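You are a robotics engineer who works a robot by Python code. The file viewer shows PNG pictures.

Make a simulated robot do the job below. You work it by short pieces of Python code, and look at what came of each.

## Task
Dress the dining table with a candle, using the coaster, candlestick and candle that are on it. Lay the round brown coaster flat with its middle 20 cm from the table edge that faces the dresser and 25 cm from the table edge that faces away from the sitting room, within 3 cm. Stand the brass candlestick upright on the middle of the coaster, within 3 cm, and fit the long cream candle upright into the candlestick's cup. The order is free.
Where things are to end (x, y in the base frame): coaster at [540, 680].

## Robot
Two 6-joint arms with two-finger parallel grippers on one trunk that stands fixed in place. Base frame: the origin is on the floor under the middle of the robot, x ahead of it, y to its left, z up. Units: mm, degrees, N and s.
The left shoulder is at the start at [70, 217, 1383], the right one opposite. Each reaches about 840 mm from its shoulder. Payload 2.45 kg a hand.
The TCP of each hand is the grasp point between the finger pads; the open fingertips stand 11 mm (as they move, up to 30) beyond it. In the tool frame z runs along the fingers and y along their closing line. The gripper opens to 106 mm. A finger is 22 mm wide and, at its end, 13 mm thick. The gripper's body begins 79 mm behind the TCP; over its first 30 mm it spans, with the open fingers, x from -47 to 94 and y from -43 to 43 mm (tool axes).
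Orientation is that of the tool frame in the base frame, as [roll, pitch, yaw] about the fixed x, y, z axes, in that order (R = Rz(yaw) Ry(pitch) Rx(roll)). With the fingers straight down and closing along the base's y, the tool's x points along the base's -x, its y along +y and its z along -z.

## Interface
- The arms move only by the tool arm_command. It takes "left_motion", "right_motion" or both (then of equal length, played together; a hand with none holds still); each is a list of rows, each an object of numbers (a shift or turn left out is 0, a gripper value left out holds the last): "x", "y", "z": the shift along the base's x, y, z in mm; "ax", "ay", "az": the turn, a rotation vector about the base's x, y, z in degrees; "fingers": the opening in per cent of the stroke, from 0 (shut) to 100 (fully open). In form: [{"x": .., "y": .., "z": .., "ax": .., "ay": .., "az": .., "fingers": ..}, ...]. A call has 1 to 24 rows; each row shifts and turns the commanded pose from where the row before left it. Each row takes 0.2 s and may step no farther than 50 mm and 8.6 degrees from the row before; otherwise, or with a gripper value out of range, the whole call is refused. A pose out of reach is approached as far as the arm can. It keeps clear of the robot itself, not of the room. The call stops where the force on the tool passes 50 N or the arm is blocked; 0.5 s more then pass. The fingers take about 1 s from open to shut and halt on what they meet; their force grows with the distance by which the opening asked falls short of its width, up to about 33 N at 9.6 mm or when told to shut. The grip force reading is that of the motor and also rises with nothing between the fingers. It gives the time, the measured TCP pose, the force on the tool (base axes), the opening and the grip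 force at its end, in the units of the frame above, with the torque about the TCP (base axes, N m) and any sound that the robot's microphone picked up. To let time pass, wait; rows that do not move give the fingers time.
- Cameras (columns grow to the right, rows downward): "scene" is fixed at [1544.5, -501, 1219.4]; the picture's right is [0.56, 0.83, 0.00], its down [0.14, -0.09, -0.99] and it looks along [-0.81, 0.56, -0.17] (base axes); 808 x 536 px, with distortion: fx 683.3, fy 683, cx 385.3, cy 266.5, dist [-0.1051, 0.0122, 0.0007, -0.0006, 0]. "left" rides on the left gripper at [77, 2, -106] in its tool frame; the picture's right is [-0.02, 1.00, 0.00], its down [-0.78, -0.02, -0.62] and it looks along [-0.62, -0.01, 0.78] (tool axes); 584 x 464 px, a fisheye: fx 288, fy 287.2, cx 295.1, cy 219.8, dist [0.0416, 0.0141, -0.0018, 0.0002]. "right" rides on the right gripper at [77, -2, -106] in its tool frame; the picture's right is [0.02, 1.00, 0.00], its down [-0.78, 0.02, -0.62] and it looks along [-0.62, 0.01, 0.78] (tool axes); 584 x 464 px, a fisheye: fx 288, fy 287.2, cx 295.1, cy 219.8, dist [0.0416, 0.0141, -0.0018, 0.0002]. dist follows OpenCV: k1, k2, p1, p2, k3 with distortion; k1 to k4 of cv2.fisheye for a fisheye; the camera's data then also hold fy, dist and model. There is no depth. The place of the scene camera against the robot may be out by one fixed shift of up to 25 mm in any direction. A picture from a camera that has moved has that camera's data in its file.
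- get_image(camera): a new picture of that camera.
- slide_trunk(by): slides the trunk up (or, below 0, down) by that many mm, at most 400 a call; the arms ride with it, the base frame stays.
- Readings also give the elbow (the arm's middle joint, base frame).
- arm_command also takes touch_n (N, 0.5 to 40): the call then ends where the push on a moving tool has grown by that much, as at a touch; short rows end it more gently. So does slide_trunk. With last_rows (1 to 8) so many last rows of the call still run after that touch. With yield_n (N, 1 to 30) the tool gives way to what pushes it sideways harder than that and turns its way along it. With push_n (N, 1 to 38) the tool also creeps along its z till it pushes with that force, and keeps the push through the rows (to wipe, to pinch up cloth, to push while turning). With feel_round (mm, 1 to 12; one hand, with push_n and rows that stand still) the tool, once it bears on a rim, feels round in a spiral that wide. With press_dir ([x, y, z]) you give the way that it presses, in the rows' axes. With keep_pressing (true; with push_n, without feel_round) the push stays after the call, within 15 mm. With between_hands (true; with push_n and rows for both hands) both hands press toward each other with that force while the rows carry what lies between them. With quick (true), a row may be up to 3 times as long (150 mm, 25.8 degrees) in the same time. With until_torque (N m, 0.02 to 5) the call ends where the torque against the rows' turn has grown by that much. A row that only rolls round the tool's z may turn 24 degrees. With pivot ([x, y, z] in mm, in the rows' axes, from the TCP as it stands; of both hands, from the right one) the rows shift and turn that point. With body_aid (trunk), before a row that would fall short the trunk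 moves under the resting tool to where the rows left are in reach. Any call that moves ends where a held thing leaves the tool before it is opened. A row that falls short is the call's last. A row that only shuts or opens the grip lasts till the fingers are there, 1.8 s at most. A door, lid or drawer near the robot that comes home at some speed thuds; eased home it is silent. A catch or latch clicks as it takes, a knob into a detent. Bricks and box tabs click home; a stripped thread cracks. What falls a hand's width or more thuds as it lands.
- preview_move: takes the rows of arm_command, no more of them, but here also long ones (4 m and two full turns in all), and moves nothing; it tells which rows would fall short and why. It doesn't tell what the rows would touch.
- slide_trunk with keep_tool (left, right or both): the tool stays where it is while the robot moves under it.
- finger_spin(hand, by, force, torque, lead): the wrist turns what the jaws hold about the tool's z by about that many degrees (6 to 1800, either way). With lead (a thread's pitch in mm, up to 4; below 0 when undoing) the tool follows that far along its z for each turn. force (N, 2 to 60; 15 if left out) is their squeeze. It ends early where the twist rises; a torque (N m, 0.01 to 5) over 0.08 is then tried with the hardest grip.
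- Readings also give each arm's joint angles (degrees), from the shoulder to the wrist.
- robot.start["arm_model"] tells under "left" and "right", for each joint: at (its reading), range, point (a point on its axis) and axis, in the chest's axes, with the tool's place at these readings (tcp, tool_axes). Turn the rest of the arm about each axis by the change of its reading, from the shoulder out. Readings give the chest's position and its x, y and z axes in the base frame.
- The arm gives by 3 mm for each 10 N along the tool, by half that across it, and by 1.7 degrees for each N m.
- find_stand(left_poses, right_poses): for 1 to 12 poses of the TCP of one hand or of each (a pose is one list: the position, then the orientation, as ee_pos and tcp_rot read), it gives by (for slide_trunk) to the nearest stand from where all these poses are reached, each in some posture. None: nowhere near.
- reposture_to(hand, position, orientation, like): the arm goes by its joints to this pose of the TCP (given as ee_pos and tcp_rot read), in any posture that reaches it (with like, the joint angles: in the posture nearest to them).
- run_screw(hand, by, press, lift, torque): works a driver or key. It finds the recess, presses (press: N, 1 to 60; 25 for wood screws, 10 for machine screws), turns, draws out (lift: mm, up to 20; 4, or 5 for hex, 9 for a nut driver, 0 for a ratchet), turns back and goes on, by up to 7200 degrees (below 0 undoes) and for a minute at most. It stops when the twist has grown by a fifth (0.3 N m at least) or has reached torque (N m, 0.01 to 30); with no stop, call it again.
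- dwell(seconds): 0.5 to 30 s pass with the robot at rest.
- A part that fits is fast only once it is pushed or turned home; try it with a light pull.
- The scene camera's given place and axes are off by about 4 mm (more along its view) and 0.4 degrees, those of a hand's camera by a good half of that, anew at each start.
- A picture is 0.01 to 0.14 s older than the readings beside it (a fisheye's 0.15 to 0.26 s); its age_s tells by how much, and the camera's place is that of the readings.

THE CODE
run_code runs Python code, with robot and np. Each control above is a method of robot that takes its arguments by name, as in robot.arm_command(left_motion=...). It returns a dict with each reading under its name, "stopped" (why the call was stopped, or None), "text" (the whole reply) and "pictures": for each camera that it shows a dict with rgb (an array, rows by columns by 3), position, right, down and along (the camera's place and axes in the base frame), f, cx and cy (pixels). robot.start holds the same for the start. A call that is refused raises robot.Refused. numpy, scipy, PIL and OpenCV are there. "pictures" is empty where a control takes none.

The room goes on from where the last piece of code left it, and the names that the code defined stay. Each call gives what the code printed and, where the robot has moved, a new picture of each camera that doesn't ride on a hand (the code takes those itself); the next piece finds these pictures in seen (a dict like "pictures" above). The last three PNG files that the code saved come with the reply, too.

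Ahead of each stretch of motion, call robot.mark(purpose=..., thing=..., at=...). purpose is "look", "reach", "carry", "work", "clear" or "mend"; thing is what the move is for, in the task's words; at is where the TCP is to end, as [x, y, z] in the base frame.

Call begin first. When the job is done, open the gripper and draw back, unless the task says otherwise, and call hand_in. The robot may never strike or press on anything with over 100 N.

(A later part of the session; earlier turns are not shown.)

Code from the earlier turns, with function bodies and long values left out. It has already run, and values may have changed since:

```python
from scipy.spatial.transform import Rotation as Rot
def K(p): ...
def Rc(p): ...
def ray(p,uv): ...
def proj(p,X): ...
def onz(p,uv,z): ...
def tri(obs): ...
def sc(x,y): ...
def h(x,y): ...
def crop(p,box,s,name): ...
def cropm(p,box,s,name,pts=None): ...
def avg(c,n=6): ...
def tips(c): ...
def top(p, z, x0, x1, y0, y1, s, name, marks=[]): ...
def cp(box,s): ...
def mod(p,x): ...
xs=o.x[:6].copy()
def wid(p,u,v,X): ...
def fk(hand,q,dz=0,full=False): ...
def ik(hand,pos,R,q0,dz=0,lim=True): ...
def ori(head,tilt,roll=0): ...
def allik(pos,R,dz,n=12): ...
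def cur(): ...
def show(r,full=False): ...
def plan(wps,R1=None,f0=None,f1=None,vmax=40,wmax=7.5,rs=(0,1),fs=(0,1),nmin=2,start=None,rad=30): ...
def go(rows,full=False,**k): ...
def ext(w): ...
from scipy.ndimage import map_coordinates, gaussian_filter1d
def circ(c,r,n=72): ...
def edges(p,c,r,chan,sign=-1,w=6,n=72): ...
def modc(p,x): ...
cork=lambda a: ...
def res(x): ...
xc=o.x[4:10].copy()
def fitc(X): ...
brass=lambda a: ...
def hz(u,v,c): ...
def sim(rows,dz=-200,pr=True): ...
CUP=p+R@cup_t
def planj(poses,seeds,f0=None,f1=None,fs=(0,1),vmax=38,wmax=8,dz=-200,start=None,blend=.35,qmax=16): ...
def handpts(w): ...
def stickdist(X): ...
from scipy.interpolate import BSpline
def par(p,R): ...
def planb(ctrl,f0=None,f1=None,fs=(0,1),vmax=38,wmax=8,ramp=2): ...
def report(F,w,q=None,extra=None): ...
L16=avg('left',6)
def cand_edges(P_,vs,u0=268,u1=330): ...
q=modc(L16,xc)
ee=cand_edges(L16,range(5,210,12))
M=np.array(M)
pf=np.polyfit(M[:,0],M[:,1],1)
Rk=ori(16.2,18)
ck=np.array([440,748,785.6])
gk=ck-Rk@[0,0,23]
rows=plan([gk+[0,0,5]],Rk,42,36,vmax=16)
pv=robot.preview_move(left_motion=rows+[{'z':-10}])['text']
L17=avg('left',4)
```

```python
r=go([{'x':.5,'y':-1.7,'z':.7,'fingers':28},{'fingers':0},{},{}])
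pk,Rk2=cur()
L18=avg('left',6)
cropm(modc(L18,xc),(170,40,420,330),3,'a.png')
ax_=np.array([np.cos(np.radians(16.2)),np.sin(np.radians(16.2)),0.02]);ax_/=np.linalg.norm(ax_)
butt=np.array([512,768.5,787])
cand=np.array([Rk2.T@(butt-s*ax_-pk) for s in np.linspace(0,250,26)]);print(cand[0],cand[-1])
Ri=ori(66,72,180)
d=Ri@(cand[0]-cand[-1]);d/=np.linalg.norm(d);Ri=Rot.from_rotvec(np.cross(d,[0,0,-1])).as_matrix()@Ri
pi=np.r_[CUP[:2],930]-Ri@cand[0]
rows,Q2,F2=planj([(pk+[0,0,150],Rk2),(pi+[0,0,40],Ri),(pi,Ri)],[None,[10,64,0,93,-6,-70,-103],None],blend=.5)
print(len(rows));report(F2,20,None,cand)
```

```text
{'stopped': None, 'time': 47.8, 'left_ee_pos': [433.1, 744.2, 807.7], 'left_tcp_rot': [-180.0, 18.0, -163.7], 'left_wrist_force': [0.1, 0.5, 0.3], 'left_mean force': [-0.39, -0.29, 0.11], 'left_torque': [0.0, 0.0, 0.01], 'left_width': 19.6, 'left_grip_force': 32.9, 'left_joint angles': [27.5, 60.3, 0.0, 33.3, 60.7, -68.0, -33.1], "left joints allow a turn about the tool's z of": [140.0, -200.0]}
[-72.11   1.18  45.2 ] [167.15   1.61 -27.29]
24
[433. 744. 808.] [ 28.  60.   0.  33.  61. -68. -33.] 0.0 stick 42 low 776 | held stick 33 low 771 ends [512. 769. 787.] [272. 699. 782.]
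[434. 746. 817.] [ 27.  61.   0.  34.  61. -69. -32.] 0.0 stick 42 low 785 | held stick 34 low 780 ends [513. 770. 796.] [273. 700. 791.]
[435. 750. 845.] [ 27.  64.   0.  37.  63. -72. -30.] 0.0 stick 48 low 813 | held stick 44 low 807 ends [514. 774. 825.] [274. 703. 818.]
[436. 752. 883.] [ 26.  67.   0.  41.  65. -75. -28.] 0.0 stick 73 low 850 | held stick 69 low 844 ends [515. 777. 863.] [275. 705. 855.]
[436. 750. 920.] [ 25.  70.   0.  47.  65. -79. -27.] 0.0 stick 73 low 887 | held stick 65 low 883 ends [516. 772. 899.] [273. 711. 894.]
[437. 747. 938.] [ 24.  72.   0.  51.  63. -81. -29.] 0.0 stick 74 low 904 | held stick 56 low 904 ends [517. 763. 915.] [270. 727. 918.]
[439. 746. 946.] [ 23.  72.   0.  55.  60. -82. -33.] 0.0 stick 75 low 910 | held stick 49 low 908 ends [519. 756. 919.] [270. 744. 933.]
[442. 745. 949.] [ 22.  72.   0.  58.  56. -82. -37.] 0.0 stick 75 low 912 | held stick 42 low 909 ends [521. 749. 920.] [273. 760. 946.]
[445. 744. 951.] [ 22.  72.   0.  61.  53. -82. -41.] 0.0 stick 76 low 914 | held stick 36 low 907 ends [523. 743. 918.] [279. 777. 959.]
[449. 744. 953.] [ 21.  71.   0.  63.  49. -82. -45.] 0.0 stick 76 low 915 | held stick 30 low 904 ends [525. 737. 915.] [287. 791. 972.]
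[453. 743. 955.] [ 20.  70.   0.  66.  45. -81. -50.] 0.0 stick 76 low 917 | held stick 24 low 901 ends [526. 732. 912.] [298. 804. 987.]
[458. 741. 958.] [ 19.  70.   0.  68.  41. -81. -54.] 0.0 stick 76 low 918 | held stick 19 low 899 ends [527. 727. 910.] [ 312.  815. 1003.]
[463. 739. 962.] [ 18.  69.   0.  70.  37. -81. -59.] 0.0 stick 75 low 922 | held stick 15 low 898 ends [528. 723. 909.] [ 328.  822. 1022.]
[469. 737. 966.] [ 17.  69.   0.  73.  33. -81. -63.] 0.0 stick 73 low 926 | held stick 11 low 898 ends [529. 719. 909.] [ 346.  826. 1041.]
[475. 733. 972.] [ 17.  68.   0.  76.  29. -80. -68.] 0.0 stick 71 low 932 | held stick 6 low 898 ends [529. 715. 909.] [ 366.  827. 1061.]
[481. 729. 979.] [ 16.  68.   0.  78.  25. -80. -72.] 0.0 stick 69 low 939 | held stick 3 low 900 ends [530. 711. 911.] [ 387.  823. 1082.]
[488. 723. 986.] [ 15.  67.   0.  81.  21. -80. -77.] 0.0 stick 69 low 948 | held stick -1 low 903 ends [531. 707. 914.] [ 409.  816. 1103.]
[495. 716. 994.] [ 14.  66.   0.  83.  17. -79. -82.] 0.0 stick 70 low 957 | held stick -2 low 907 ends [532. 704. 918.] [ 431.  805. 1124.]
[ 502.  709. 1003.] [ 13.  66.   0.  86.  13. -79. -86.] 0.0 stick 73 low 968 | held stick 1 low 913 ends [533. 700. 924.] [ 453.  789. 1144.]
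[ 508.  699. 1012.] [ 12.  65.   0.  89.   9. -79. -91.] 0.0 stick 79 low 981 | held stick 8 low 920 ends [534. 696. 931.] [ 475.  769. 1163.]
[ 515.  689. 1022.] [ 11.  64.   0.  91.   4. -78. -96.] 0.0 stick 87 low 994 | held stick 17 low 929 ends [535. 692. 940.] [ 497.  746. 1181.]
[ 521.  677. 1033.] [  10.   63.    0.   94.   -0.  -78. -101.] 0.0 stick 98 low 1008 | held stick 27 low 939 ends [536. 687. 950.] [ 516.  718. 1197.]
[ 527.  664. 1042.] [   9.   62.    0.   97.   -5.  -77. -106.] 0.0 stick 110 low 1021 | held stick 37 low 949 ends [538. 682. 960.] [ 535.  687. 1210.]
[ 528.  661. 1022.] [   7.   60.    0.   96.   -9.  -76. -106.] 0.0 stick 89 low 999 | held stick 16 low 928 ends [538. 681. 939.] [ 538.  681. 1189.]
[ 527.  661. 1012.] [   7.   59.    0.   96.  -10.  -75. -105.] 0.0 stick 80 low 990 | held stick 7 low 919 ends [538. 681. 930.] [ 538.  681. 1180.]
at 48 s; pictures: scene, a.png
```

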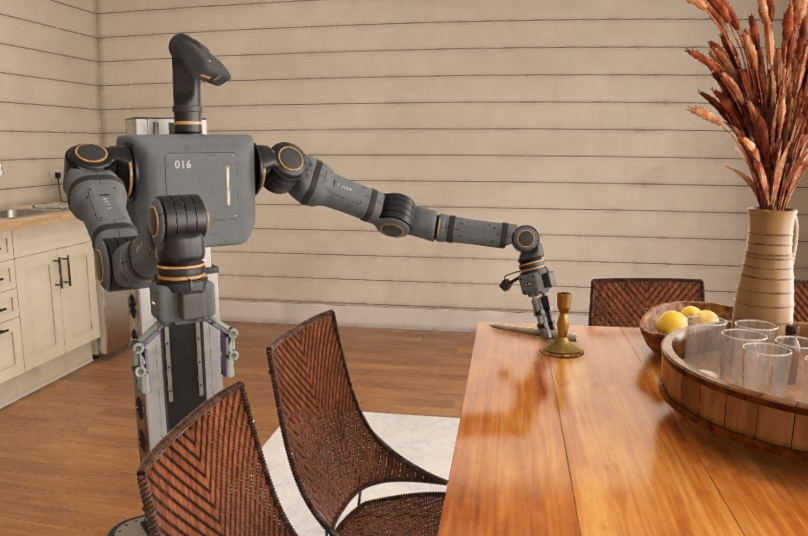

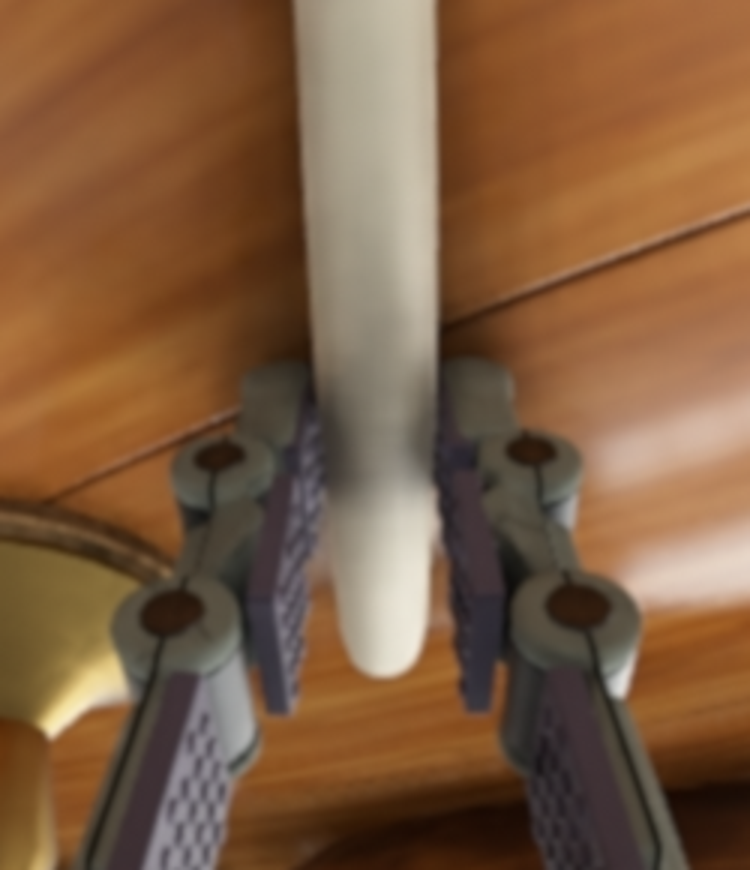

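```python
pfin=np.r_[CUP[:2],885]-Ri@cand[0]
robot.mark(purpose='carry',thing='candle',at=pfin.tolist())
r=go([{'z':3},{'z':7},{'z':7},{'z':3}])
L19=avg('left',6)
cropm(modc(L19,xc),(170,40,420,330),3,'a.png')
cropm(mod(avg('scene'),xs),(470,250,610,370),8,'c.png')
p,R=cur()
def planturn(p,R,R1,bctrl,tip,rs=(0,1),vmax=30,wmax=8):
    C=np.array([p+R@tip]+bctrl,float);k=2;kn=np.r_[[0]*k,np.linspace(0,1,len(C)-k+1),[1]*k]
    sp=BSpline(kn,C,k);rv=Rot.from_matrix(R1@R.T).as_rotvec()
    def pose(t):
        w=np.clip((t-rs[0])/(rs[1]-rs[0]),0,1);w=.5*w+.5*w*w*(3-2*w);Rr=Rot.from_rotvec(rv*w).as_matrix()@R
        return sp(t)-Rr@tip,Rr
    T=np.linspace(0,1,300);F=[pose(t) for t in T]
    c=[max(np.linalg.norm(F[i+1][0]-F[i][0])/vmax,np.degrees(Rot.from_matrix(F[i+1][1]@F[i][1].T).magnitude())/wmax,1e-9) for i in range(len(F)-1)]
    s=np.r_[0,np.cumsum(c)];n=int(np.ceil(s[-1]+2));s/=s[-1]
    t=np.arange(n)+.5;v=np.minimum(1,np.minimum(t,n-t)/2);u=np.r_[0,np.cumsum(v)]/v.sum()
    F=[pose(t) for t in np.interp(u,s,T)];rows=[]
    for i in range(n):
        d=np.r_[F[i+1][0]-F[i][0],Rot.from_matrix(F[i+1][1]@F[i][1].T).as_rotvec(degrees=True)]
        rows.append(dict(zip(('x','y','z','ax','ay','az'),[round(float(x),3) for x in d])))
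    return rows,F
rows,F=planturn(p,R,Ri,[[520,765,900],[535,700,975],[*CUP[:2],930]],cand[0],rs=(.04,.95))
print(len(rows),robot.preview_move(left_motion=rows+[{'z':-50}])['text']);report(F,20,None,cand)
```

```text
{'stopped': None, 'time': 49.0, 'left_ee_pos': [432.2, 744.8, 826.7], 'left_tcp_rot': [180.0, 18.0, -163.7], 'left_wrist_force': [0.6, -0.6, -0.5], 'left_torque': [-0.01, -0.01, -0.02], 'left_width': 19.6, 'left_grip_force': 32.5, 'left_joint angles': [25.3, 62.6, 0.0, 37.3, 62.7, -70.0, -30.7], "left joints allow a turn about the tool's z of": [140.0, -200.0]}
22 every row is in reach
[432. 745. 827.] [ 25.  63.   0.  38.  63. -70. -30.] 0.0 stick 43 low 795 | held stick 34 low 790 ends [511. 769. 806.] [271. 699. 801.]
[433. 744. 834.] [ 24.  63.   0.  39.  64. -71. -30.] 0.0 stick 44 low 802 | held stick 35 low 797 ends [512. 769. 813.] [272. 699. 808.]
[435. 745. 855.] [ 24.  65.   0.  42.  62. -73. -29.] 0.0 stick 52 low 822 | held stick 42 low 822 ends [514. 767. 833.] [271. 706. 833.]
[437. 748. 881.] [ 26.  66.   0.  46.  56. -78. -32.] 0.0 stick 69 low 846 | held stick 56 low 844 ends [516. 764. 855.] [269. 725. 867.]
[439. 749. 901.] [ 29.  65.   0.  48.  50. -81. -35.] 0.0 stick 74 low 866 | held stick 55 low 860 ends [518. 761. 871.] [270. 742. 897.]
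[442. 751. 919.] [ 31.  65.   0.  51.  44. -84. -39.] 0.0 stick 75 low 883 | held stick 51 low 874 ends [520. 758. 885.] [273. 758. 926.]
[445. 751. 935.] [ 33.  64.   0.  53.  38. -86. -44.] 0.0 stick 76 low 898 | held stick 48 low 885 ends [521. 755. 896.] [278. 773. 954.]
[449. 751. 950.] [ 34.  63.   0.  56.  32. -88. -49.] 0.0 stick 79 low 912 | held stick 44 low 895 ends [522. 751. 906.] [287. 785. 982.]
[454. 750. 963.] [ 34.  62.   0.  59.  27. -90. -53.] 0.0 stick 82 low 925 | held stick 40 low 904 ends [524. 747. 915.] [ 297.  796. 1009.]
[459. 748. 976.] [ 34.  61.   0.  61.  23. -91. -58.] 0.0 stick 85 low 936 | held stick 36 low 912 ends [525. 743. 923.] [ 310.  803. 1035.]
[464. 745. 988.] [ 34.  60.   0.  64.  18. -91. -63.] 0.0 stick 87 low 948 | held stick 34 low 919 ends [526. 739. 930.] [ 325.  808. 1061.]
[470. 741. 998.] [ 33.  59.   0.  68.  14. -92. -68.] 0.0 stick 90 low 958 | held stick 33 low 925 ends [527. 734. 936.] [ 342.  810. 1085.]
[ 476.  736. 1008.] [ 32.  59.   0.  71.  11. -92. -73.] 0.0 stick 93 low 968 | held stick 32 low 930 ends [528. 729. 941.] [ 360.  809. 1108.]
[ 482.  731. 1016.] [ 30.  58.   0.  74.   8. -91. -77.] 0.0 stick 95 low 978 | held stick 32 low 935 ends [529. 724. 946.] [ 380.  805. 1129.]
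[ 488.  725. 1023.] [ 28.  58.   0.  77.   5. -90. -82.] 0.0 stick 98 low 986 | held stick 33 low 939 ends [530. 719. 950.] [ 400.  799. 1148.]
[ 495.  718. 1029.] [ 26.  58.   0.  80.   2. -89. -86.] 0.0 stick 100 low 993 | held stick 33 low 941 ends [531. 715. 952.] [ 422.  789. 1164.]
[ 501.  710. 1033.] [ 23.  58.   0.  83.   0. -87. -90.] 0.0 stick 102 low 999 | held stick 33 low 943 ends [532. 710. 954.] [ 443.  777. 1178.]
[ 507.  702. 1035.] [ 20.  58.   0.  86.  -2. -85. -94.] 0.0 stick 103 low 1004 | held stick 32 low 944 ends [533. 705. 955.] [ 465.  762. 1188.]
[ 513.  693. 1036.] [ 17.  59.   0.  89.  -3. -83. -98.] 0.0 stick 102 low 1007 | held stick 31 low 943 ends [534. 700. 954.] [ 486.  744. 1195.]
[ 518.  684. 1034.] [  14.   60.    0.   92.   -5.  -80. -101.] 0.0 stick 100 low 1008 | held stick 28 low 940 ends [535. 695. 951.] [ 506.  724. 1197.]
[ 524.  673. 1028.] [  10.   60.    0.   94.   -7.  -77. -104.] 0.0 stick 95 low 1006 | held stick 22 low 934 ends [536. 689. 945.] [ 525.  702. 1195.]
[ 527.  664. 1019.] [   7.   60.    0.   96.   -9.  -75. -105.] 0.0 stick 86 low 996 | held stick 13 low 925 ends [537. 684. 936.] [ 537.  684. 1186.]
[ 527.  661. 1012.] [   7.   59.    0.   96.  -10.  -75. -105.] 0.0 stick 80 low 990 | held stick 7 low 919 ends [538. 681. 930.] [ 538.  681. 1180.]
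at 49 s; pictures: scene, a.png, c.png
```

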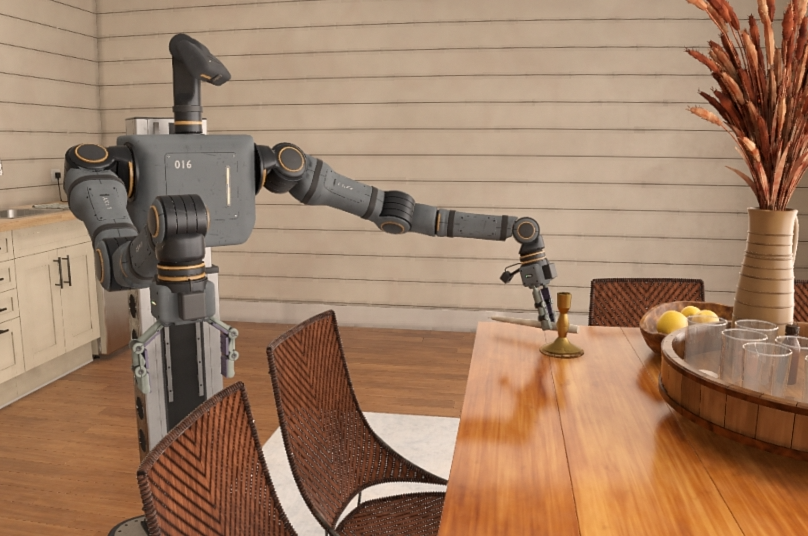

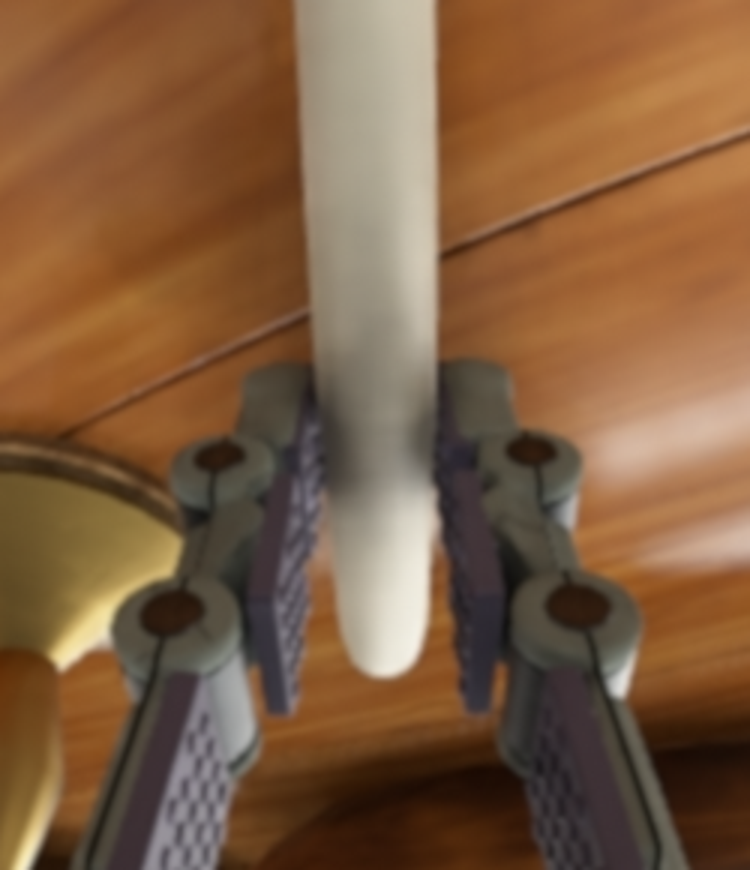

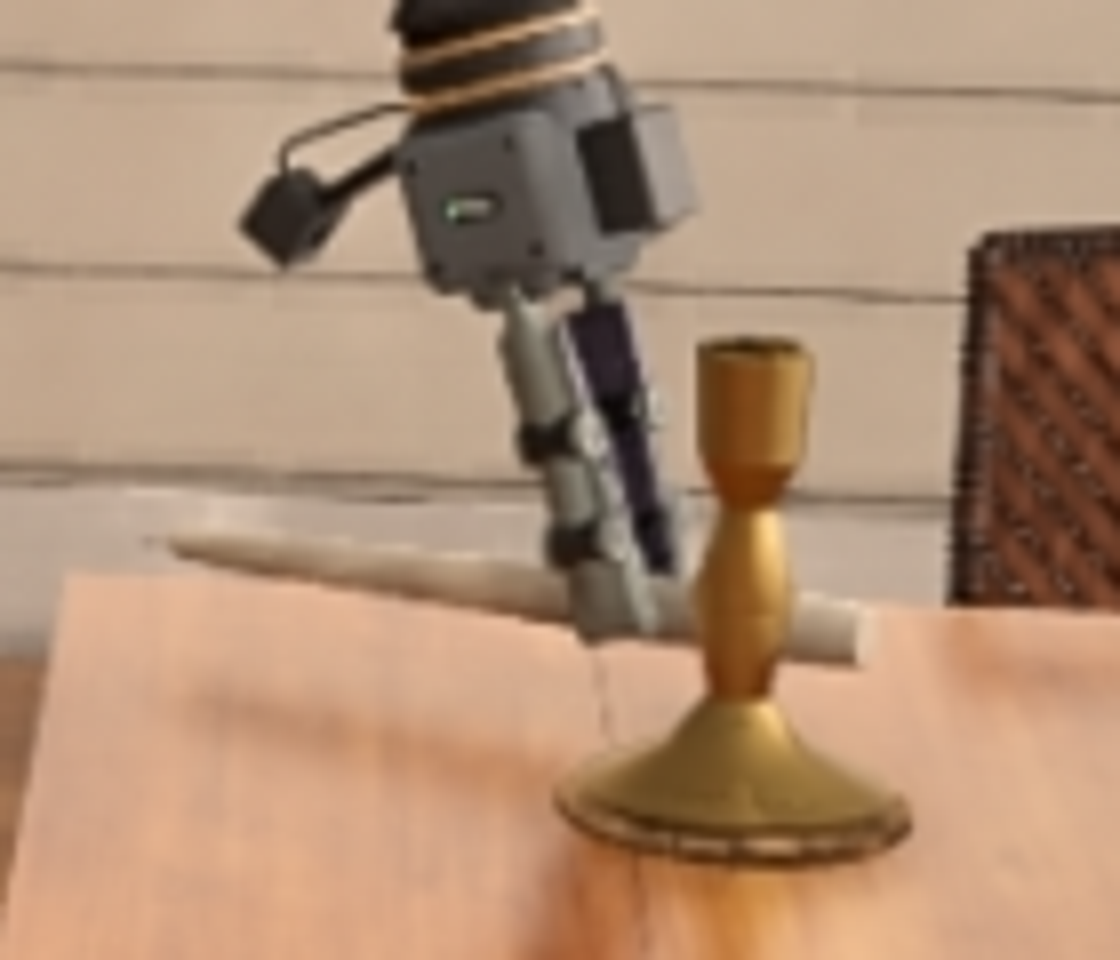

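```python
r=go(rows)
p,R=cur();print(p+R@cand[0],p+R@cand[-1])
L20=avg('left',8);S20=avg('scene',10)
cropm(modc(L20,xc),(240,200,360,350),7,'a.png',np.r_[circ([*CUP[:2],911],17,16),circ(p+R@cand[0],11,12)])
cropm(mod(S20,xs),(490,150,610,370),5,'c.png',[[*CUP[:2],z] for z in range(790,1200,40)])
```

```text
{'stopped': None, 'time': 54.0, 'left_ee_pos': [529.7, 660.2, 1012.2], 'left_tcp_rot': [179.0, -73.0, 67.0], 'left_wrist_force': [-0.3, 0.2, -0.5], 'left_torque': [0.02, -0.01, -0.02], 'left_width': 19.6, 'left_grip_force': 33.5, 'left_joint angles': [7.4, 58.2, 0.0, 95.4, -10.3, -74.8, -105.4], "left joints allow a turn about the tool's z of": [60.0, -270.0]}
[540.15 679.78 930.03] [ 539.64  680.7  1180.03]
at 54 s; pictures: scene, a.png, c.png
```

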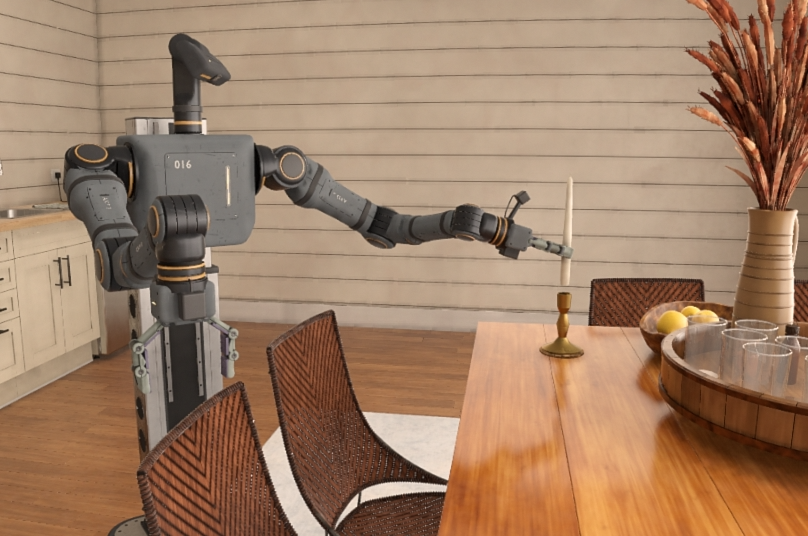

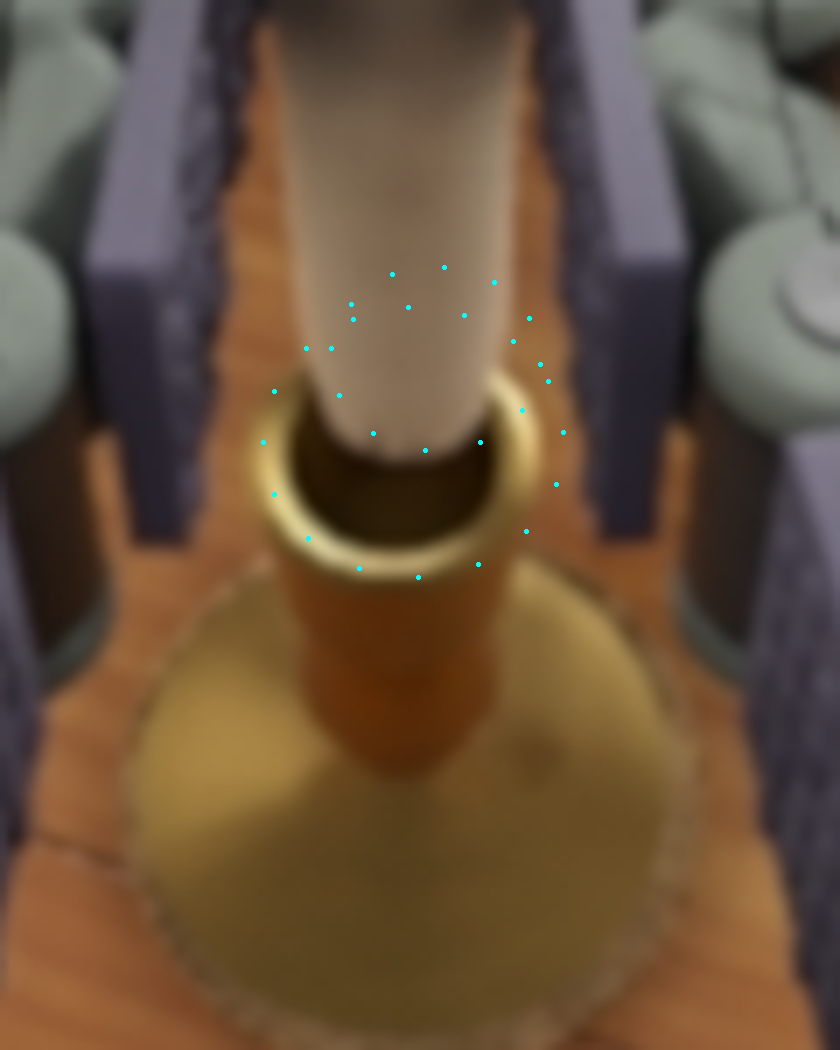

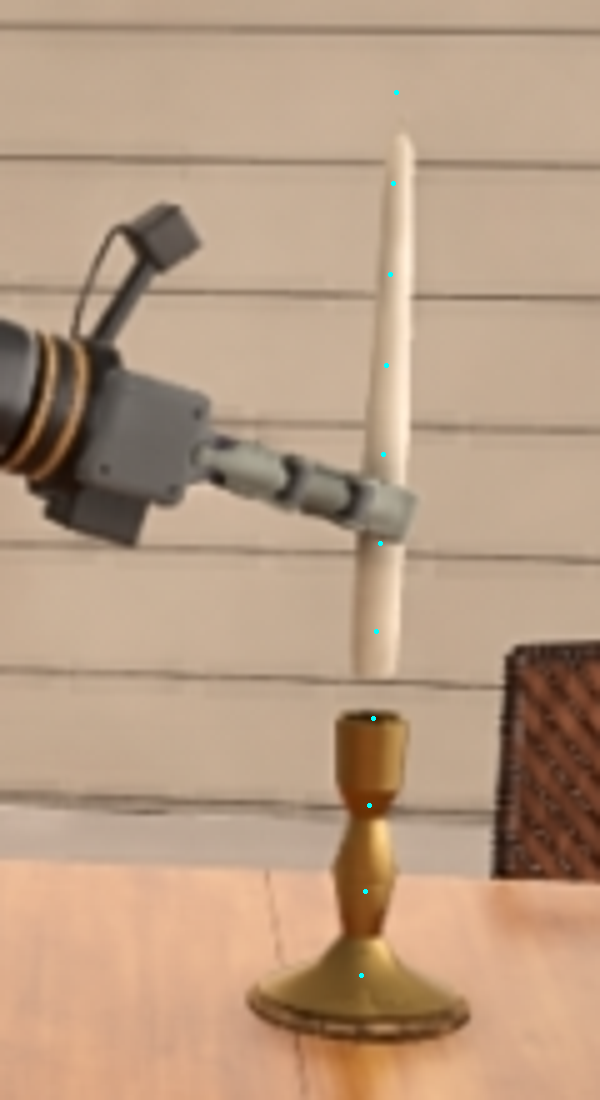

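```python
def row_edges(P_,v,ul,ur,w=3):
    im=P_['rgb'].astype(float);out=[]
    for u in(ul,ur):
        s=np.arange(u-w-2,u+w+2,.05)
        g=np.sqrt(sum(gaussian_filter1d(map_coordinates(im[...,c],[np.full(len(s),v),s],order=1),10,order=1)**2 for c in range(3)))
        g[:40]=0;g[-40:]=0;out.append(s[np.argmax(g)])
    return out
Sq=mod(S20,xs);Lq=modc(L20,xc)
for z in (820,840,885,890,895,900,905,935,940,950,960,975,1030,1060,1090,1120,1140):
    u,v=proj(Sq,[*CUP[:2],z])[0];hw={820:5,840:6.3}.get(z,7.2 if z<911 else 4.8 if z<1040 else 3.6)
    e=row_edges(S20,v,u+.5-hw,u+.5+hw,2.5);print(z,round((np.mean(e)-u)*2.25,2),round((e[1]-e[0])*2.25,1))
print('hand')
for v in range(10,255,16):
    if 150<v<208: continue
    e=cand_edges(L20,[v],262,325)[0][1:] if v>208 else row_edges(L20,v,267+v*.045,315,5)
    d=ray(Lq,[(np.mean(e),v)])[0];hdv=np.r_[R[:2,2],0];hdv/=np.linalg.norm(hdv)
    X=Lq['position']+d*((np.r_[CUP[:2],0]-Lq['position'])@hdv)/(d@hdv);print(v,np.round(e,1),X,round((X-np.r_[CUP[:2],X[2]])@R[:,1],2))
c7=cp((240,200),7)
print(fitc(onz(Lq,[c7(*u) for u in[(291,455),(305,505),(345,540),(395,549),(450,535),(485,497),(497,450),(300,415)]],909.5)))
print(fitc(onz(Lq,[c7(*u) for u in[(252,455),(272,527),(330,575),(395,584),(465,568),(520,520),(541,450),(528,395),(272,395)]],910)))
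print(R[:,1],Sq['right'],ray(Sq,proj(Sq,CUP)))
cropm(Sq,(545,265,585,320),16,'c.png');cropm(Lq,(170,0,420,370),3,'a.png')
```

```text
820 -0.68 20.9
840 -0.23 29.7
885 -0.17 31.4
890 -0.34 31.5
895 -0.45 31.7
900 0.22 33.5
905 0.11 33.7
935 -0.68 20.0
940 -0.51 21.3
950 -0.51 21.9
960 -0.45 21.4
975 -0.34 20.9
1030 0.96 19.9
1060 1.52 18.3
1090 1.69 16.4
1120 2.31 15.6
1140 2.02 14.6
hand
10 [266.7 315.4] [ 537.57  680.68 1090.4 ] -0.21
26 [267.5 315. ] [ 537.48  680.72 1084.77] -0.31
42 [263.9 314.8] [ 536.73  681.05 1078.91] -1.13
58 [268.2 314.8] [ 537.24  680.82 1072.7 ] -0.57
74 [269.2 315.2] [ 537.31  680.79 1066.14] -0.5
90 [270.1 313.7] [ 537.02  680.92 1059.16] -0.81
106 [271.  315.5] [ 537.32  680.79 1051.67] -0.48
122 [271.7 314. ] [ 536.98  680.94 1043.58] -0.86
138 [272.5 315.4] [ 537.19  680.85 1034.76] -0.63
218 [279.2 313.2] [537.05 680.91 972.46] -0.78
234 [281.  312.8] [537.16 680.86 953.73] -0.66
250 [282.8 311.4] [536.96 680.95 931.26] -0.88
(array([535.12, 680.27,  11.74]), np.float64(0.09222130330567768))
(array([535.47, 680.23,  16.38]), np.float64(0.2291981189020649))
[ 0.91 -0.41  0.01] [ 0.57  0.82 -0.  ] [[-0.64  0.75 -0.2 ]]
at 54 s; pictures: c.png, a.png
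```

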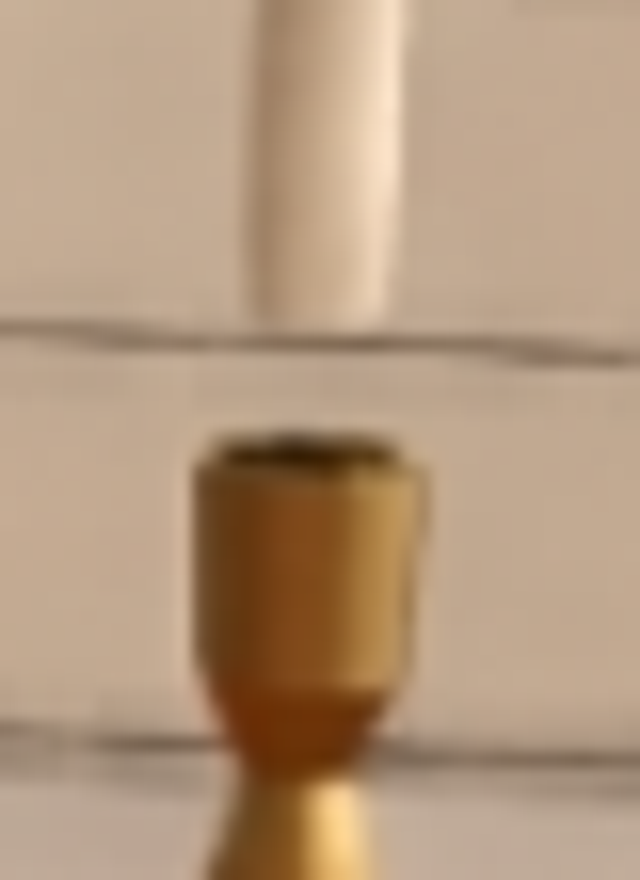

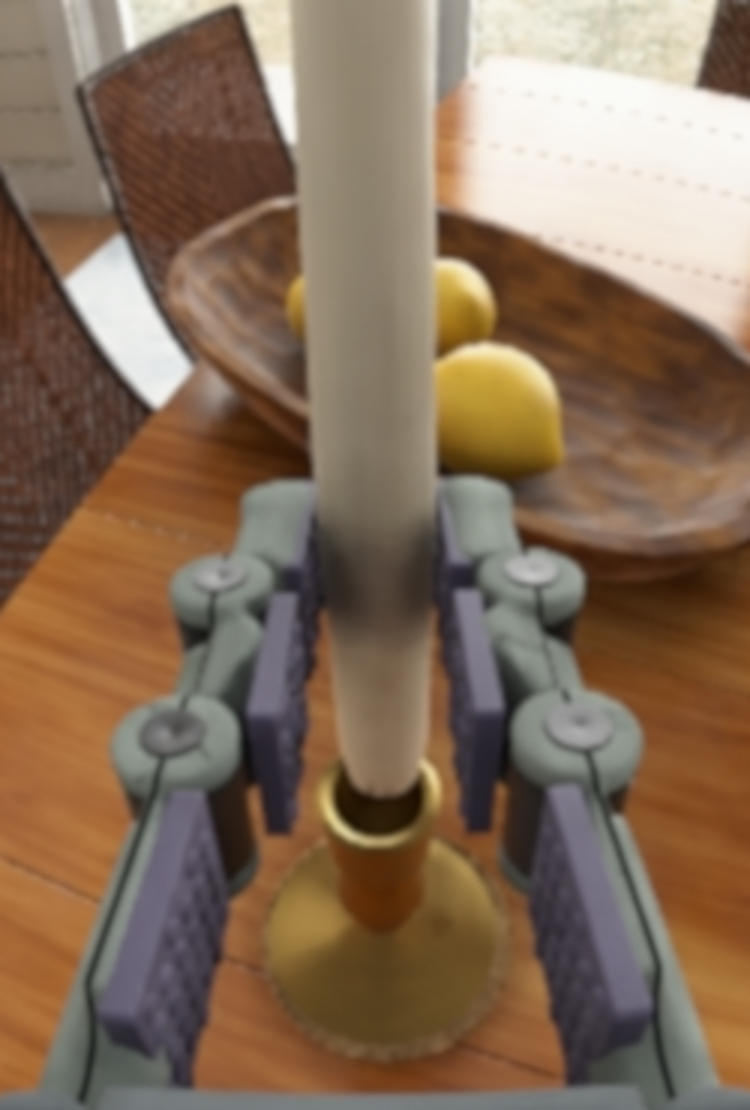

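```python
p,R=cur();Rn=Rot.from_rotvec(np.array([.91,-.41,0])*.6,degrees=True).as_matrix()@R
tg=p+R@cand[0]+[-.8,1.25,-14]-Rn@cand[0]
r=go(plan([tg],Rn,vmax=7))
def look():
    global Lq,Sq
    p,R=cur();print(p+R@cand[0],p+R@cand[-1])
    Lq=modc(avg('left',8),xc);Sq=mod(avg('scene',10),xs)
    cropm(Lq,(260,220,335,300),11,'a.png');cropm(Sq,(545,265,585,320),16,'c.png')
    o=[]
    for z in (885,890,895,900,905,925,930,935,940,950,1030,1060,1090,1110):
        u,v=proj(Sq,[*CUP[:2],z])[0];hw=7.2 if z<911 else 4.8 if z<1000 else 3.6
        e=row_edges(Sq,v,u-hw,u+hw,2.5);o.append((z,round(float(np.mean(e)-u)*2.25,2)))
    print(o)
look()
```

```text
{'stopped': None, 'time': 55.1, 'left_ee_pos': [527.0, 661.5, 998.0], 'left_tcp_rot': [-179.5, -73.4, 65.6], 'left_wrist_force': [1.2, 0.7, -0.5], 'left_torque': [0.05, 0.02, -0.03], 'left_width': 19.6, 'left_grip_force': 32.9, 'left_joint angles': [6.3, 56.8, 0.0, 94.4, -12.7, -73.5, -104.6], "left joints allow a turn about the tool's z of": [60.0, -270.0]}
[537.1  681.87 915.98] [ 537.62  680.42 1165.97]
[(885, -0.17), (890, -0.34), (895, -0.45), (900, 0.22), (905, 0.11), (925, -0.96), (930, -1.07), (935, -0.96), (940, -0.84), (950, -0.51), (1030, 0.28), (1060, 0.62), (1090, 1.46), (1110, 1.18)]
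at 55 s; pictures: scene, a.png, c.png
```

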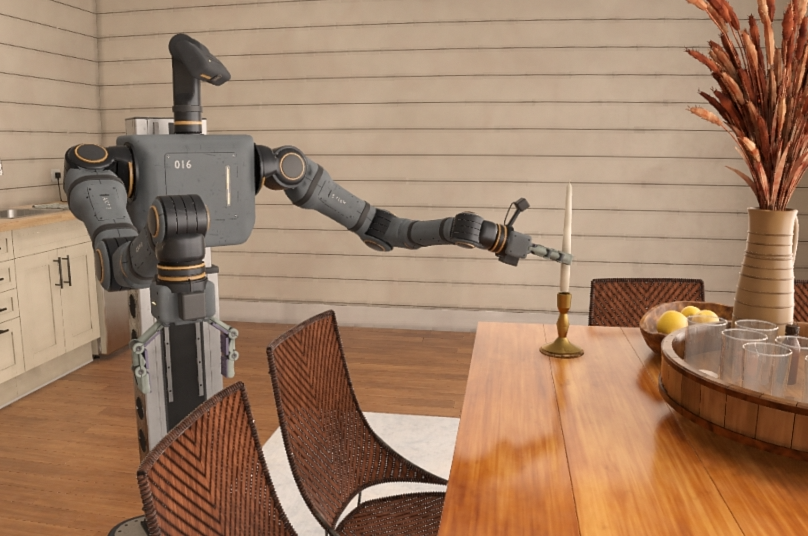

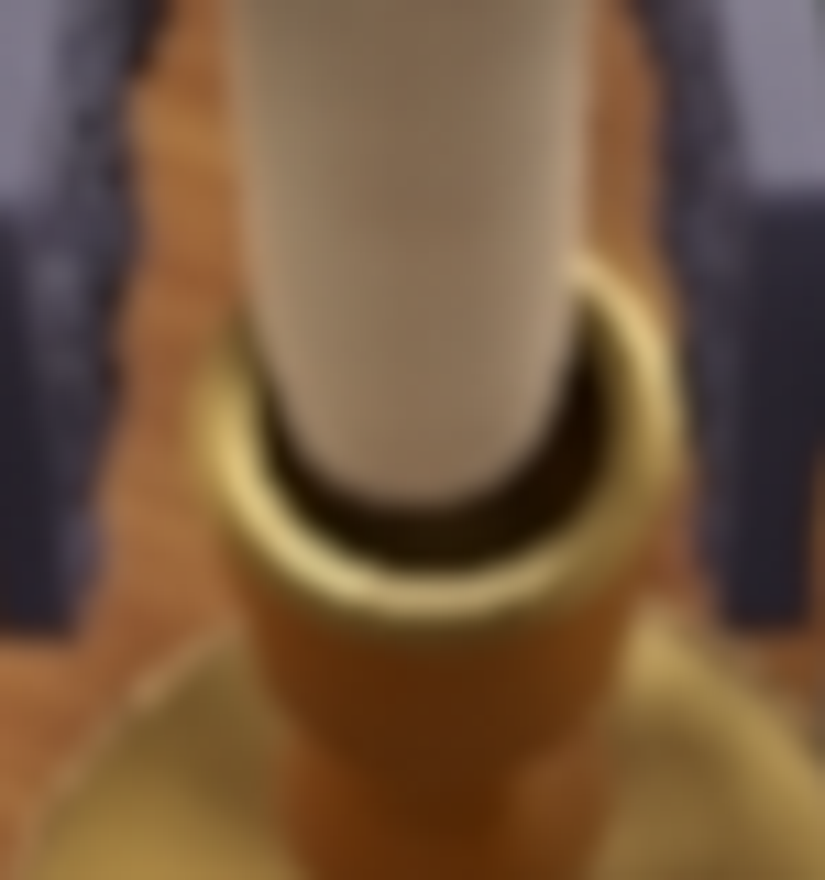

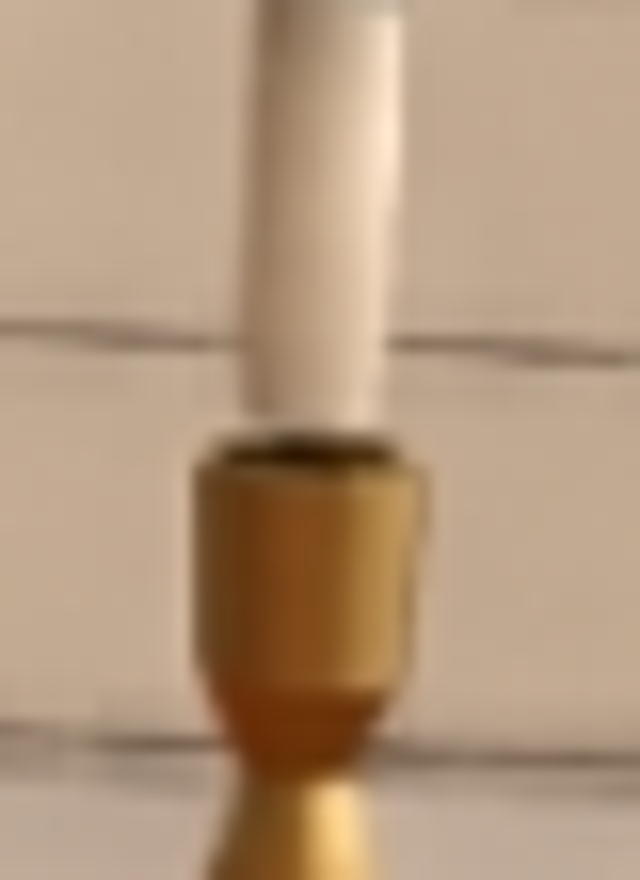

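```python
robot.mark(purpose='work',thing='candle',at=[528,661,966])
r=go([{'x':.6,'y':-.25,'z':-1.6}]*2+[{'z':-1.7}]*22,True,touch_n=5)
look()
```

```text
time: 60.2
left_ee_pos: [528.0, 660.4, 964.8]
left_tcp_rot: [-179.8, -73.7, 65.8]
left_wrist_force: [1.0, -0.6, 1.1]
left_torque: [-0.02, -0.09, -0.02]
left_width: 19.6
left_grip_force: 32.9
left_joint angles: [5.7, 52.2, 0.0, 91.5, -17.8, -70.2, -103.3]
left_elbow: [120.5, 453.8, 1005.0]
right_ee_pos: [638.9, -215.9, 922.8]
right_tcp_rot: [-179.9, 0.0, 180.0]
right_wrist_force: [-0.3, 0.3, -0.4]
right_torque: [0.02, -0.01, 0.03]
right_width: 106.0
right_grip_force: 0.1
right_joint angles: [54.7, 0.0, 0.0, 58.9, -0.1, -113.5, 0.0]
right_elbow: [329.9, -217.6, 1034.1]
left joints allow a turn about the tool's z of: [60.0, -270.0]
trunk travel left (down, up): [-656.0, 284.0]
chest position: [4.3, 1.0, 1186.8]
chest axes: [[1.0, 0.0, -0.0032], [0.0, 1.0, -0.001], [0.0032, 0.001, 1.0]]
stopped in row 23 (left hand): the force on the tool changed by as much as was asked; the commanded pose now lies on the row's line, as far along as the tool got
[538.42 681.09 882.9 ] [ 538.06  678.6  1132.89]
[(885, -0.17), (890, -0.34), (895, -0.45), (900, 0.34), (905, 0.17), (925, -0.0), (930, -2.7), (935, -2.64), (940, -2.53), (950, -0.84), (1030, 0.62), (1060, 0.56), (1090, 0.62), (1110, 0.56)]
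at 60 s; pictures: scene, a.png, c.png
```

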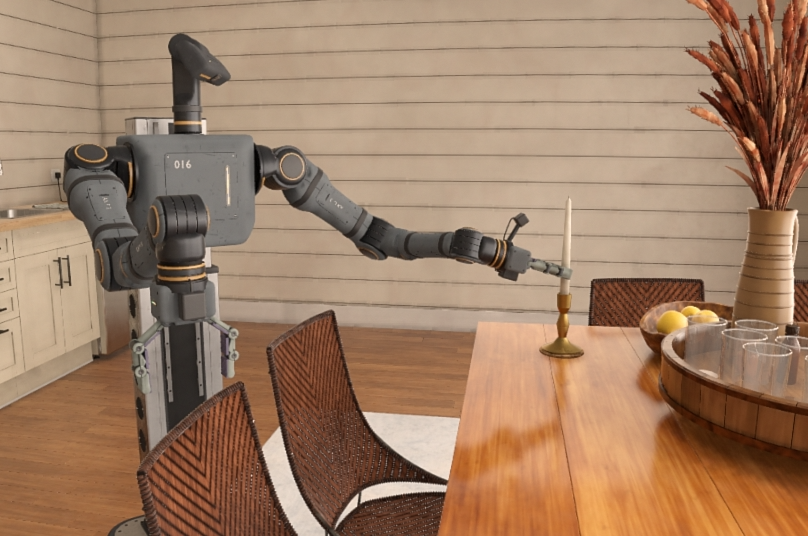

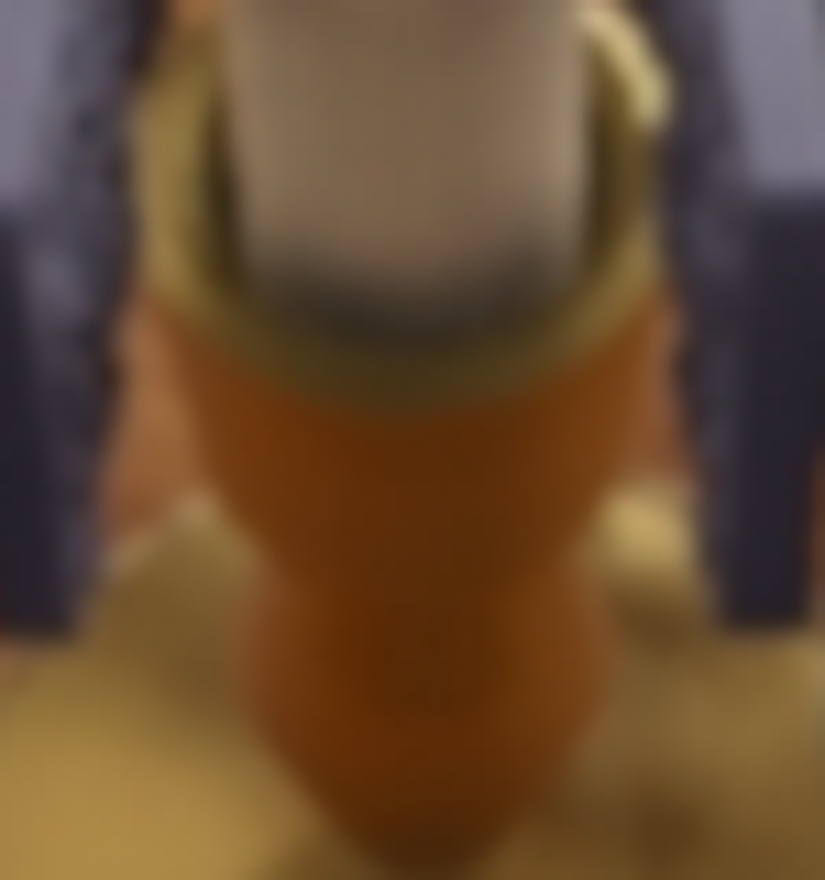

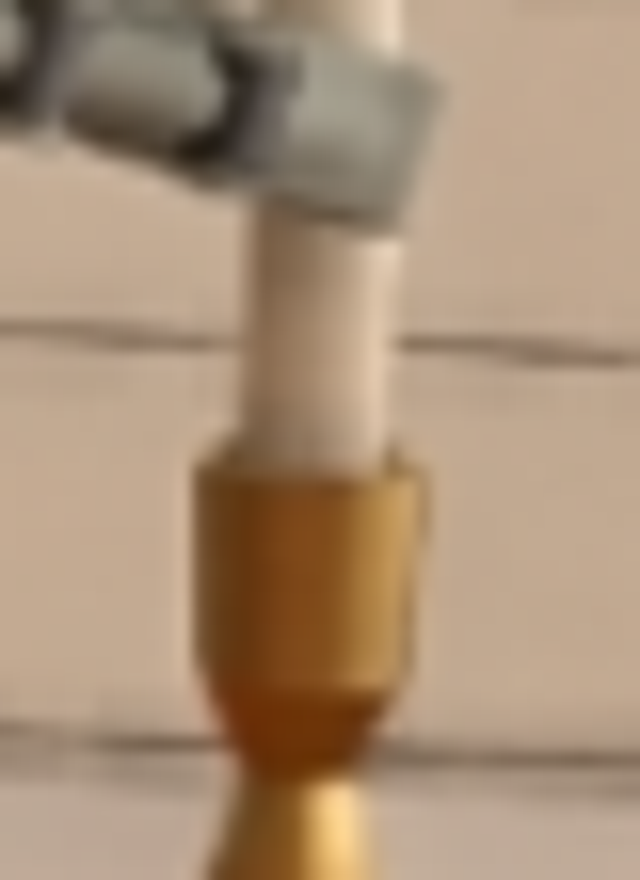

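```python
r=go([{'z':-.7}]*9,True,touch_n=11)
look()
```

```text
time: 62.8
left_ee_pos: [527.9, 660.0, 964.6]
left_tcp_rot: [-179.5, -74.2, 65.5]
left_wrist_force: [0.1, -0.9, 3.6]
left_torque: [0.03, 0.0, 0.02]
left_width: 19.6
left_grip_force: 32.8
left_joint angles: [5.5, 52.1, 0.0, 91.4, -18.4, -69.9, -103.1]
left_elbow: [115.5, 451.6, 1003.3]
right_ee_pos: [640.2, -216.7, 923.4]
right_tcp_rot: [-179.9, 0.0, 180.0]
right_wrist_force: [-0.5, -0.1, 0.5]
right_torque: [0.0, -0.02, -0.02]
right_width: 106.0
right_grip_force: 0.2
right_joint angles: [54.7, 0.0, 0.0, 58.8, -0.1, -113.5, 0.0]
right_elbow: [329.9, -217.6, 1034.1]
left joints allow a turn about the tool's z of: [60.0, -270.0]
trunk travel left (down, up): [-656.0, 284.0]
chest position: [3.9, 0.6, 1186.8]
chest axes: [[1.0, 0.0, -0.0028], [0.0, 1.0, -0.0006], [0.0028, 0.0006, 1.0]]
stopped in row 9 (left hand): the force on the tool changed by as much as was asked; the commanded pose now lies on the row's line, as far along as the tool got
[538.51 681.39 882.9 ] [ 537.58  676.77 1132.86]
[(885, -0.17), (890, -0.34), (895, -2.87), (900, 0.39), (905, 0.17), (925, -0.56), (930, -2.87), (935, -2.76), (940, -2.7), (950, -0.28), (1030, -0.06), (1060, -0.34), (1090, 2.36), (1110, 2.02)]
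at 63 s; pictures: scene, a.png, c.png
```

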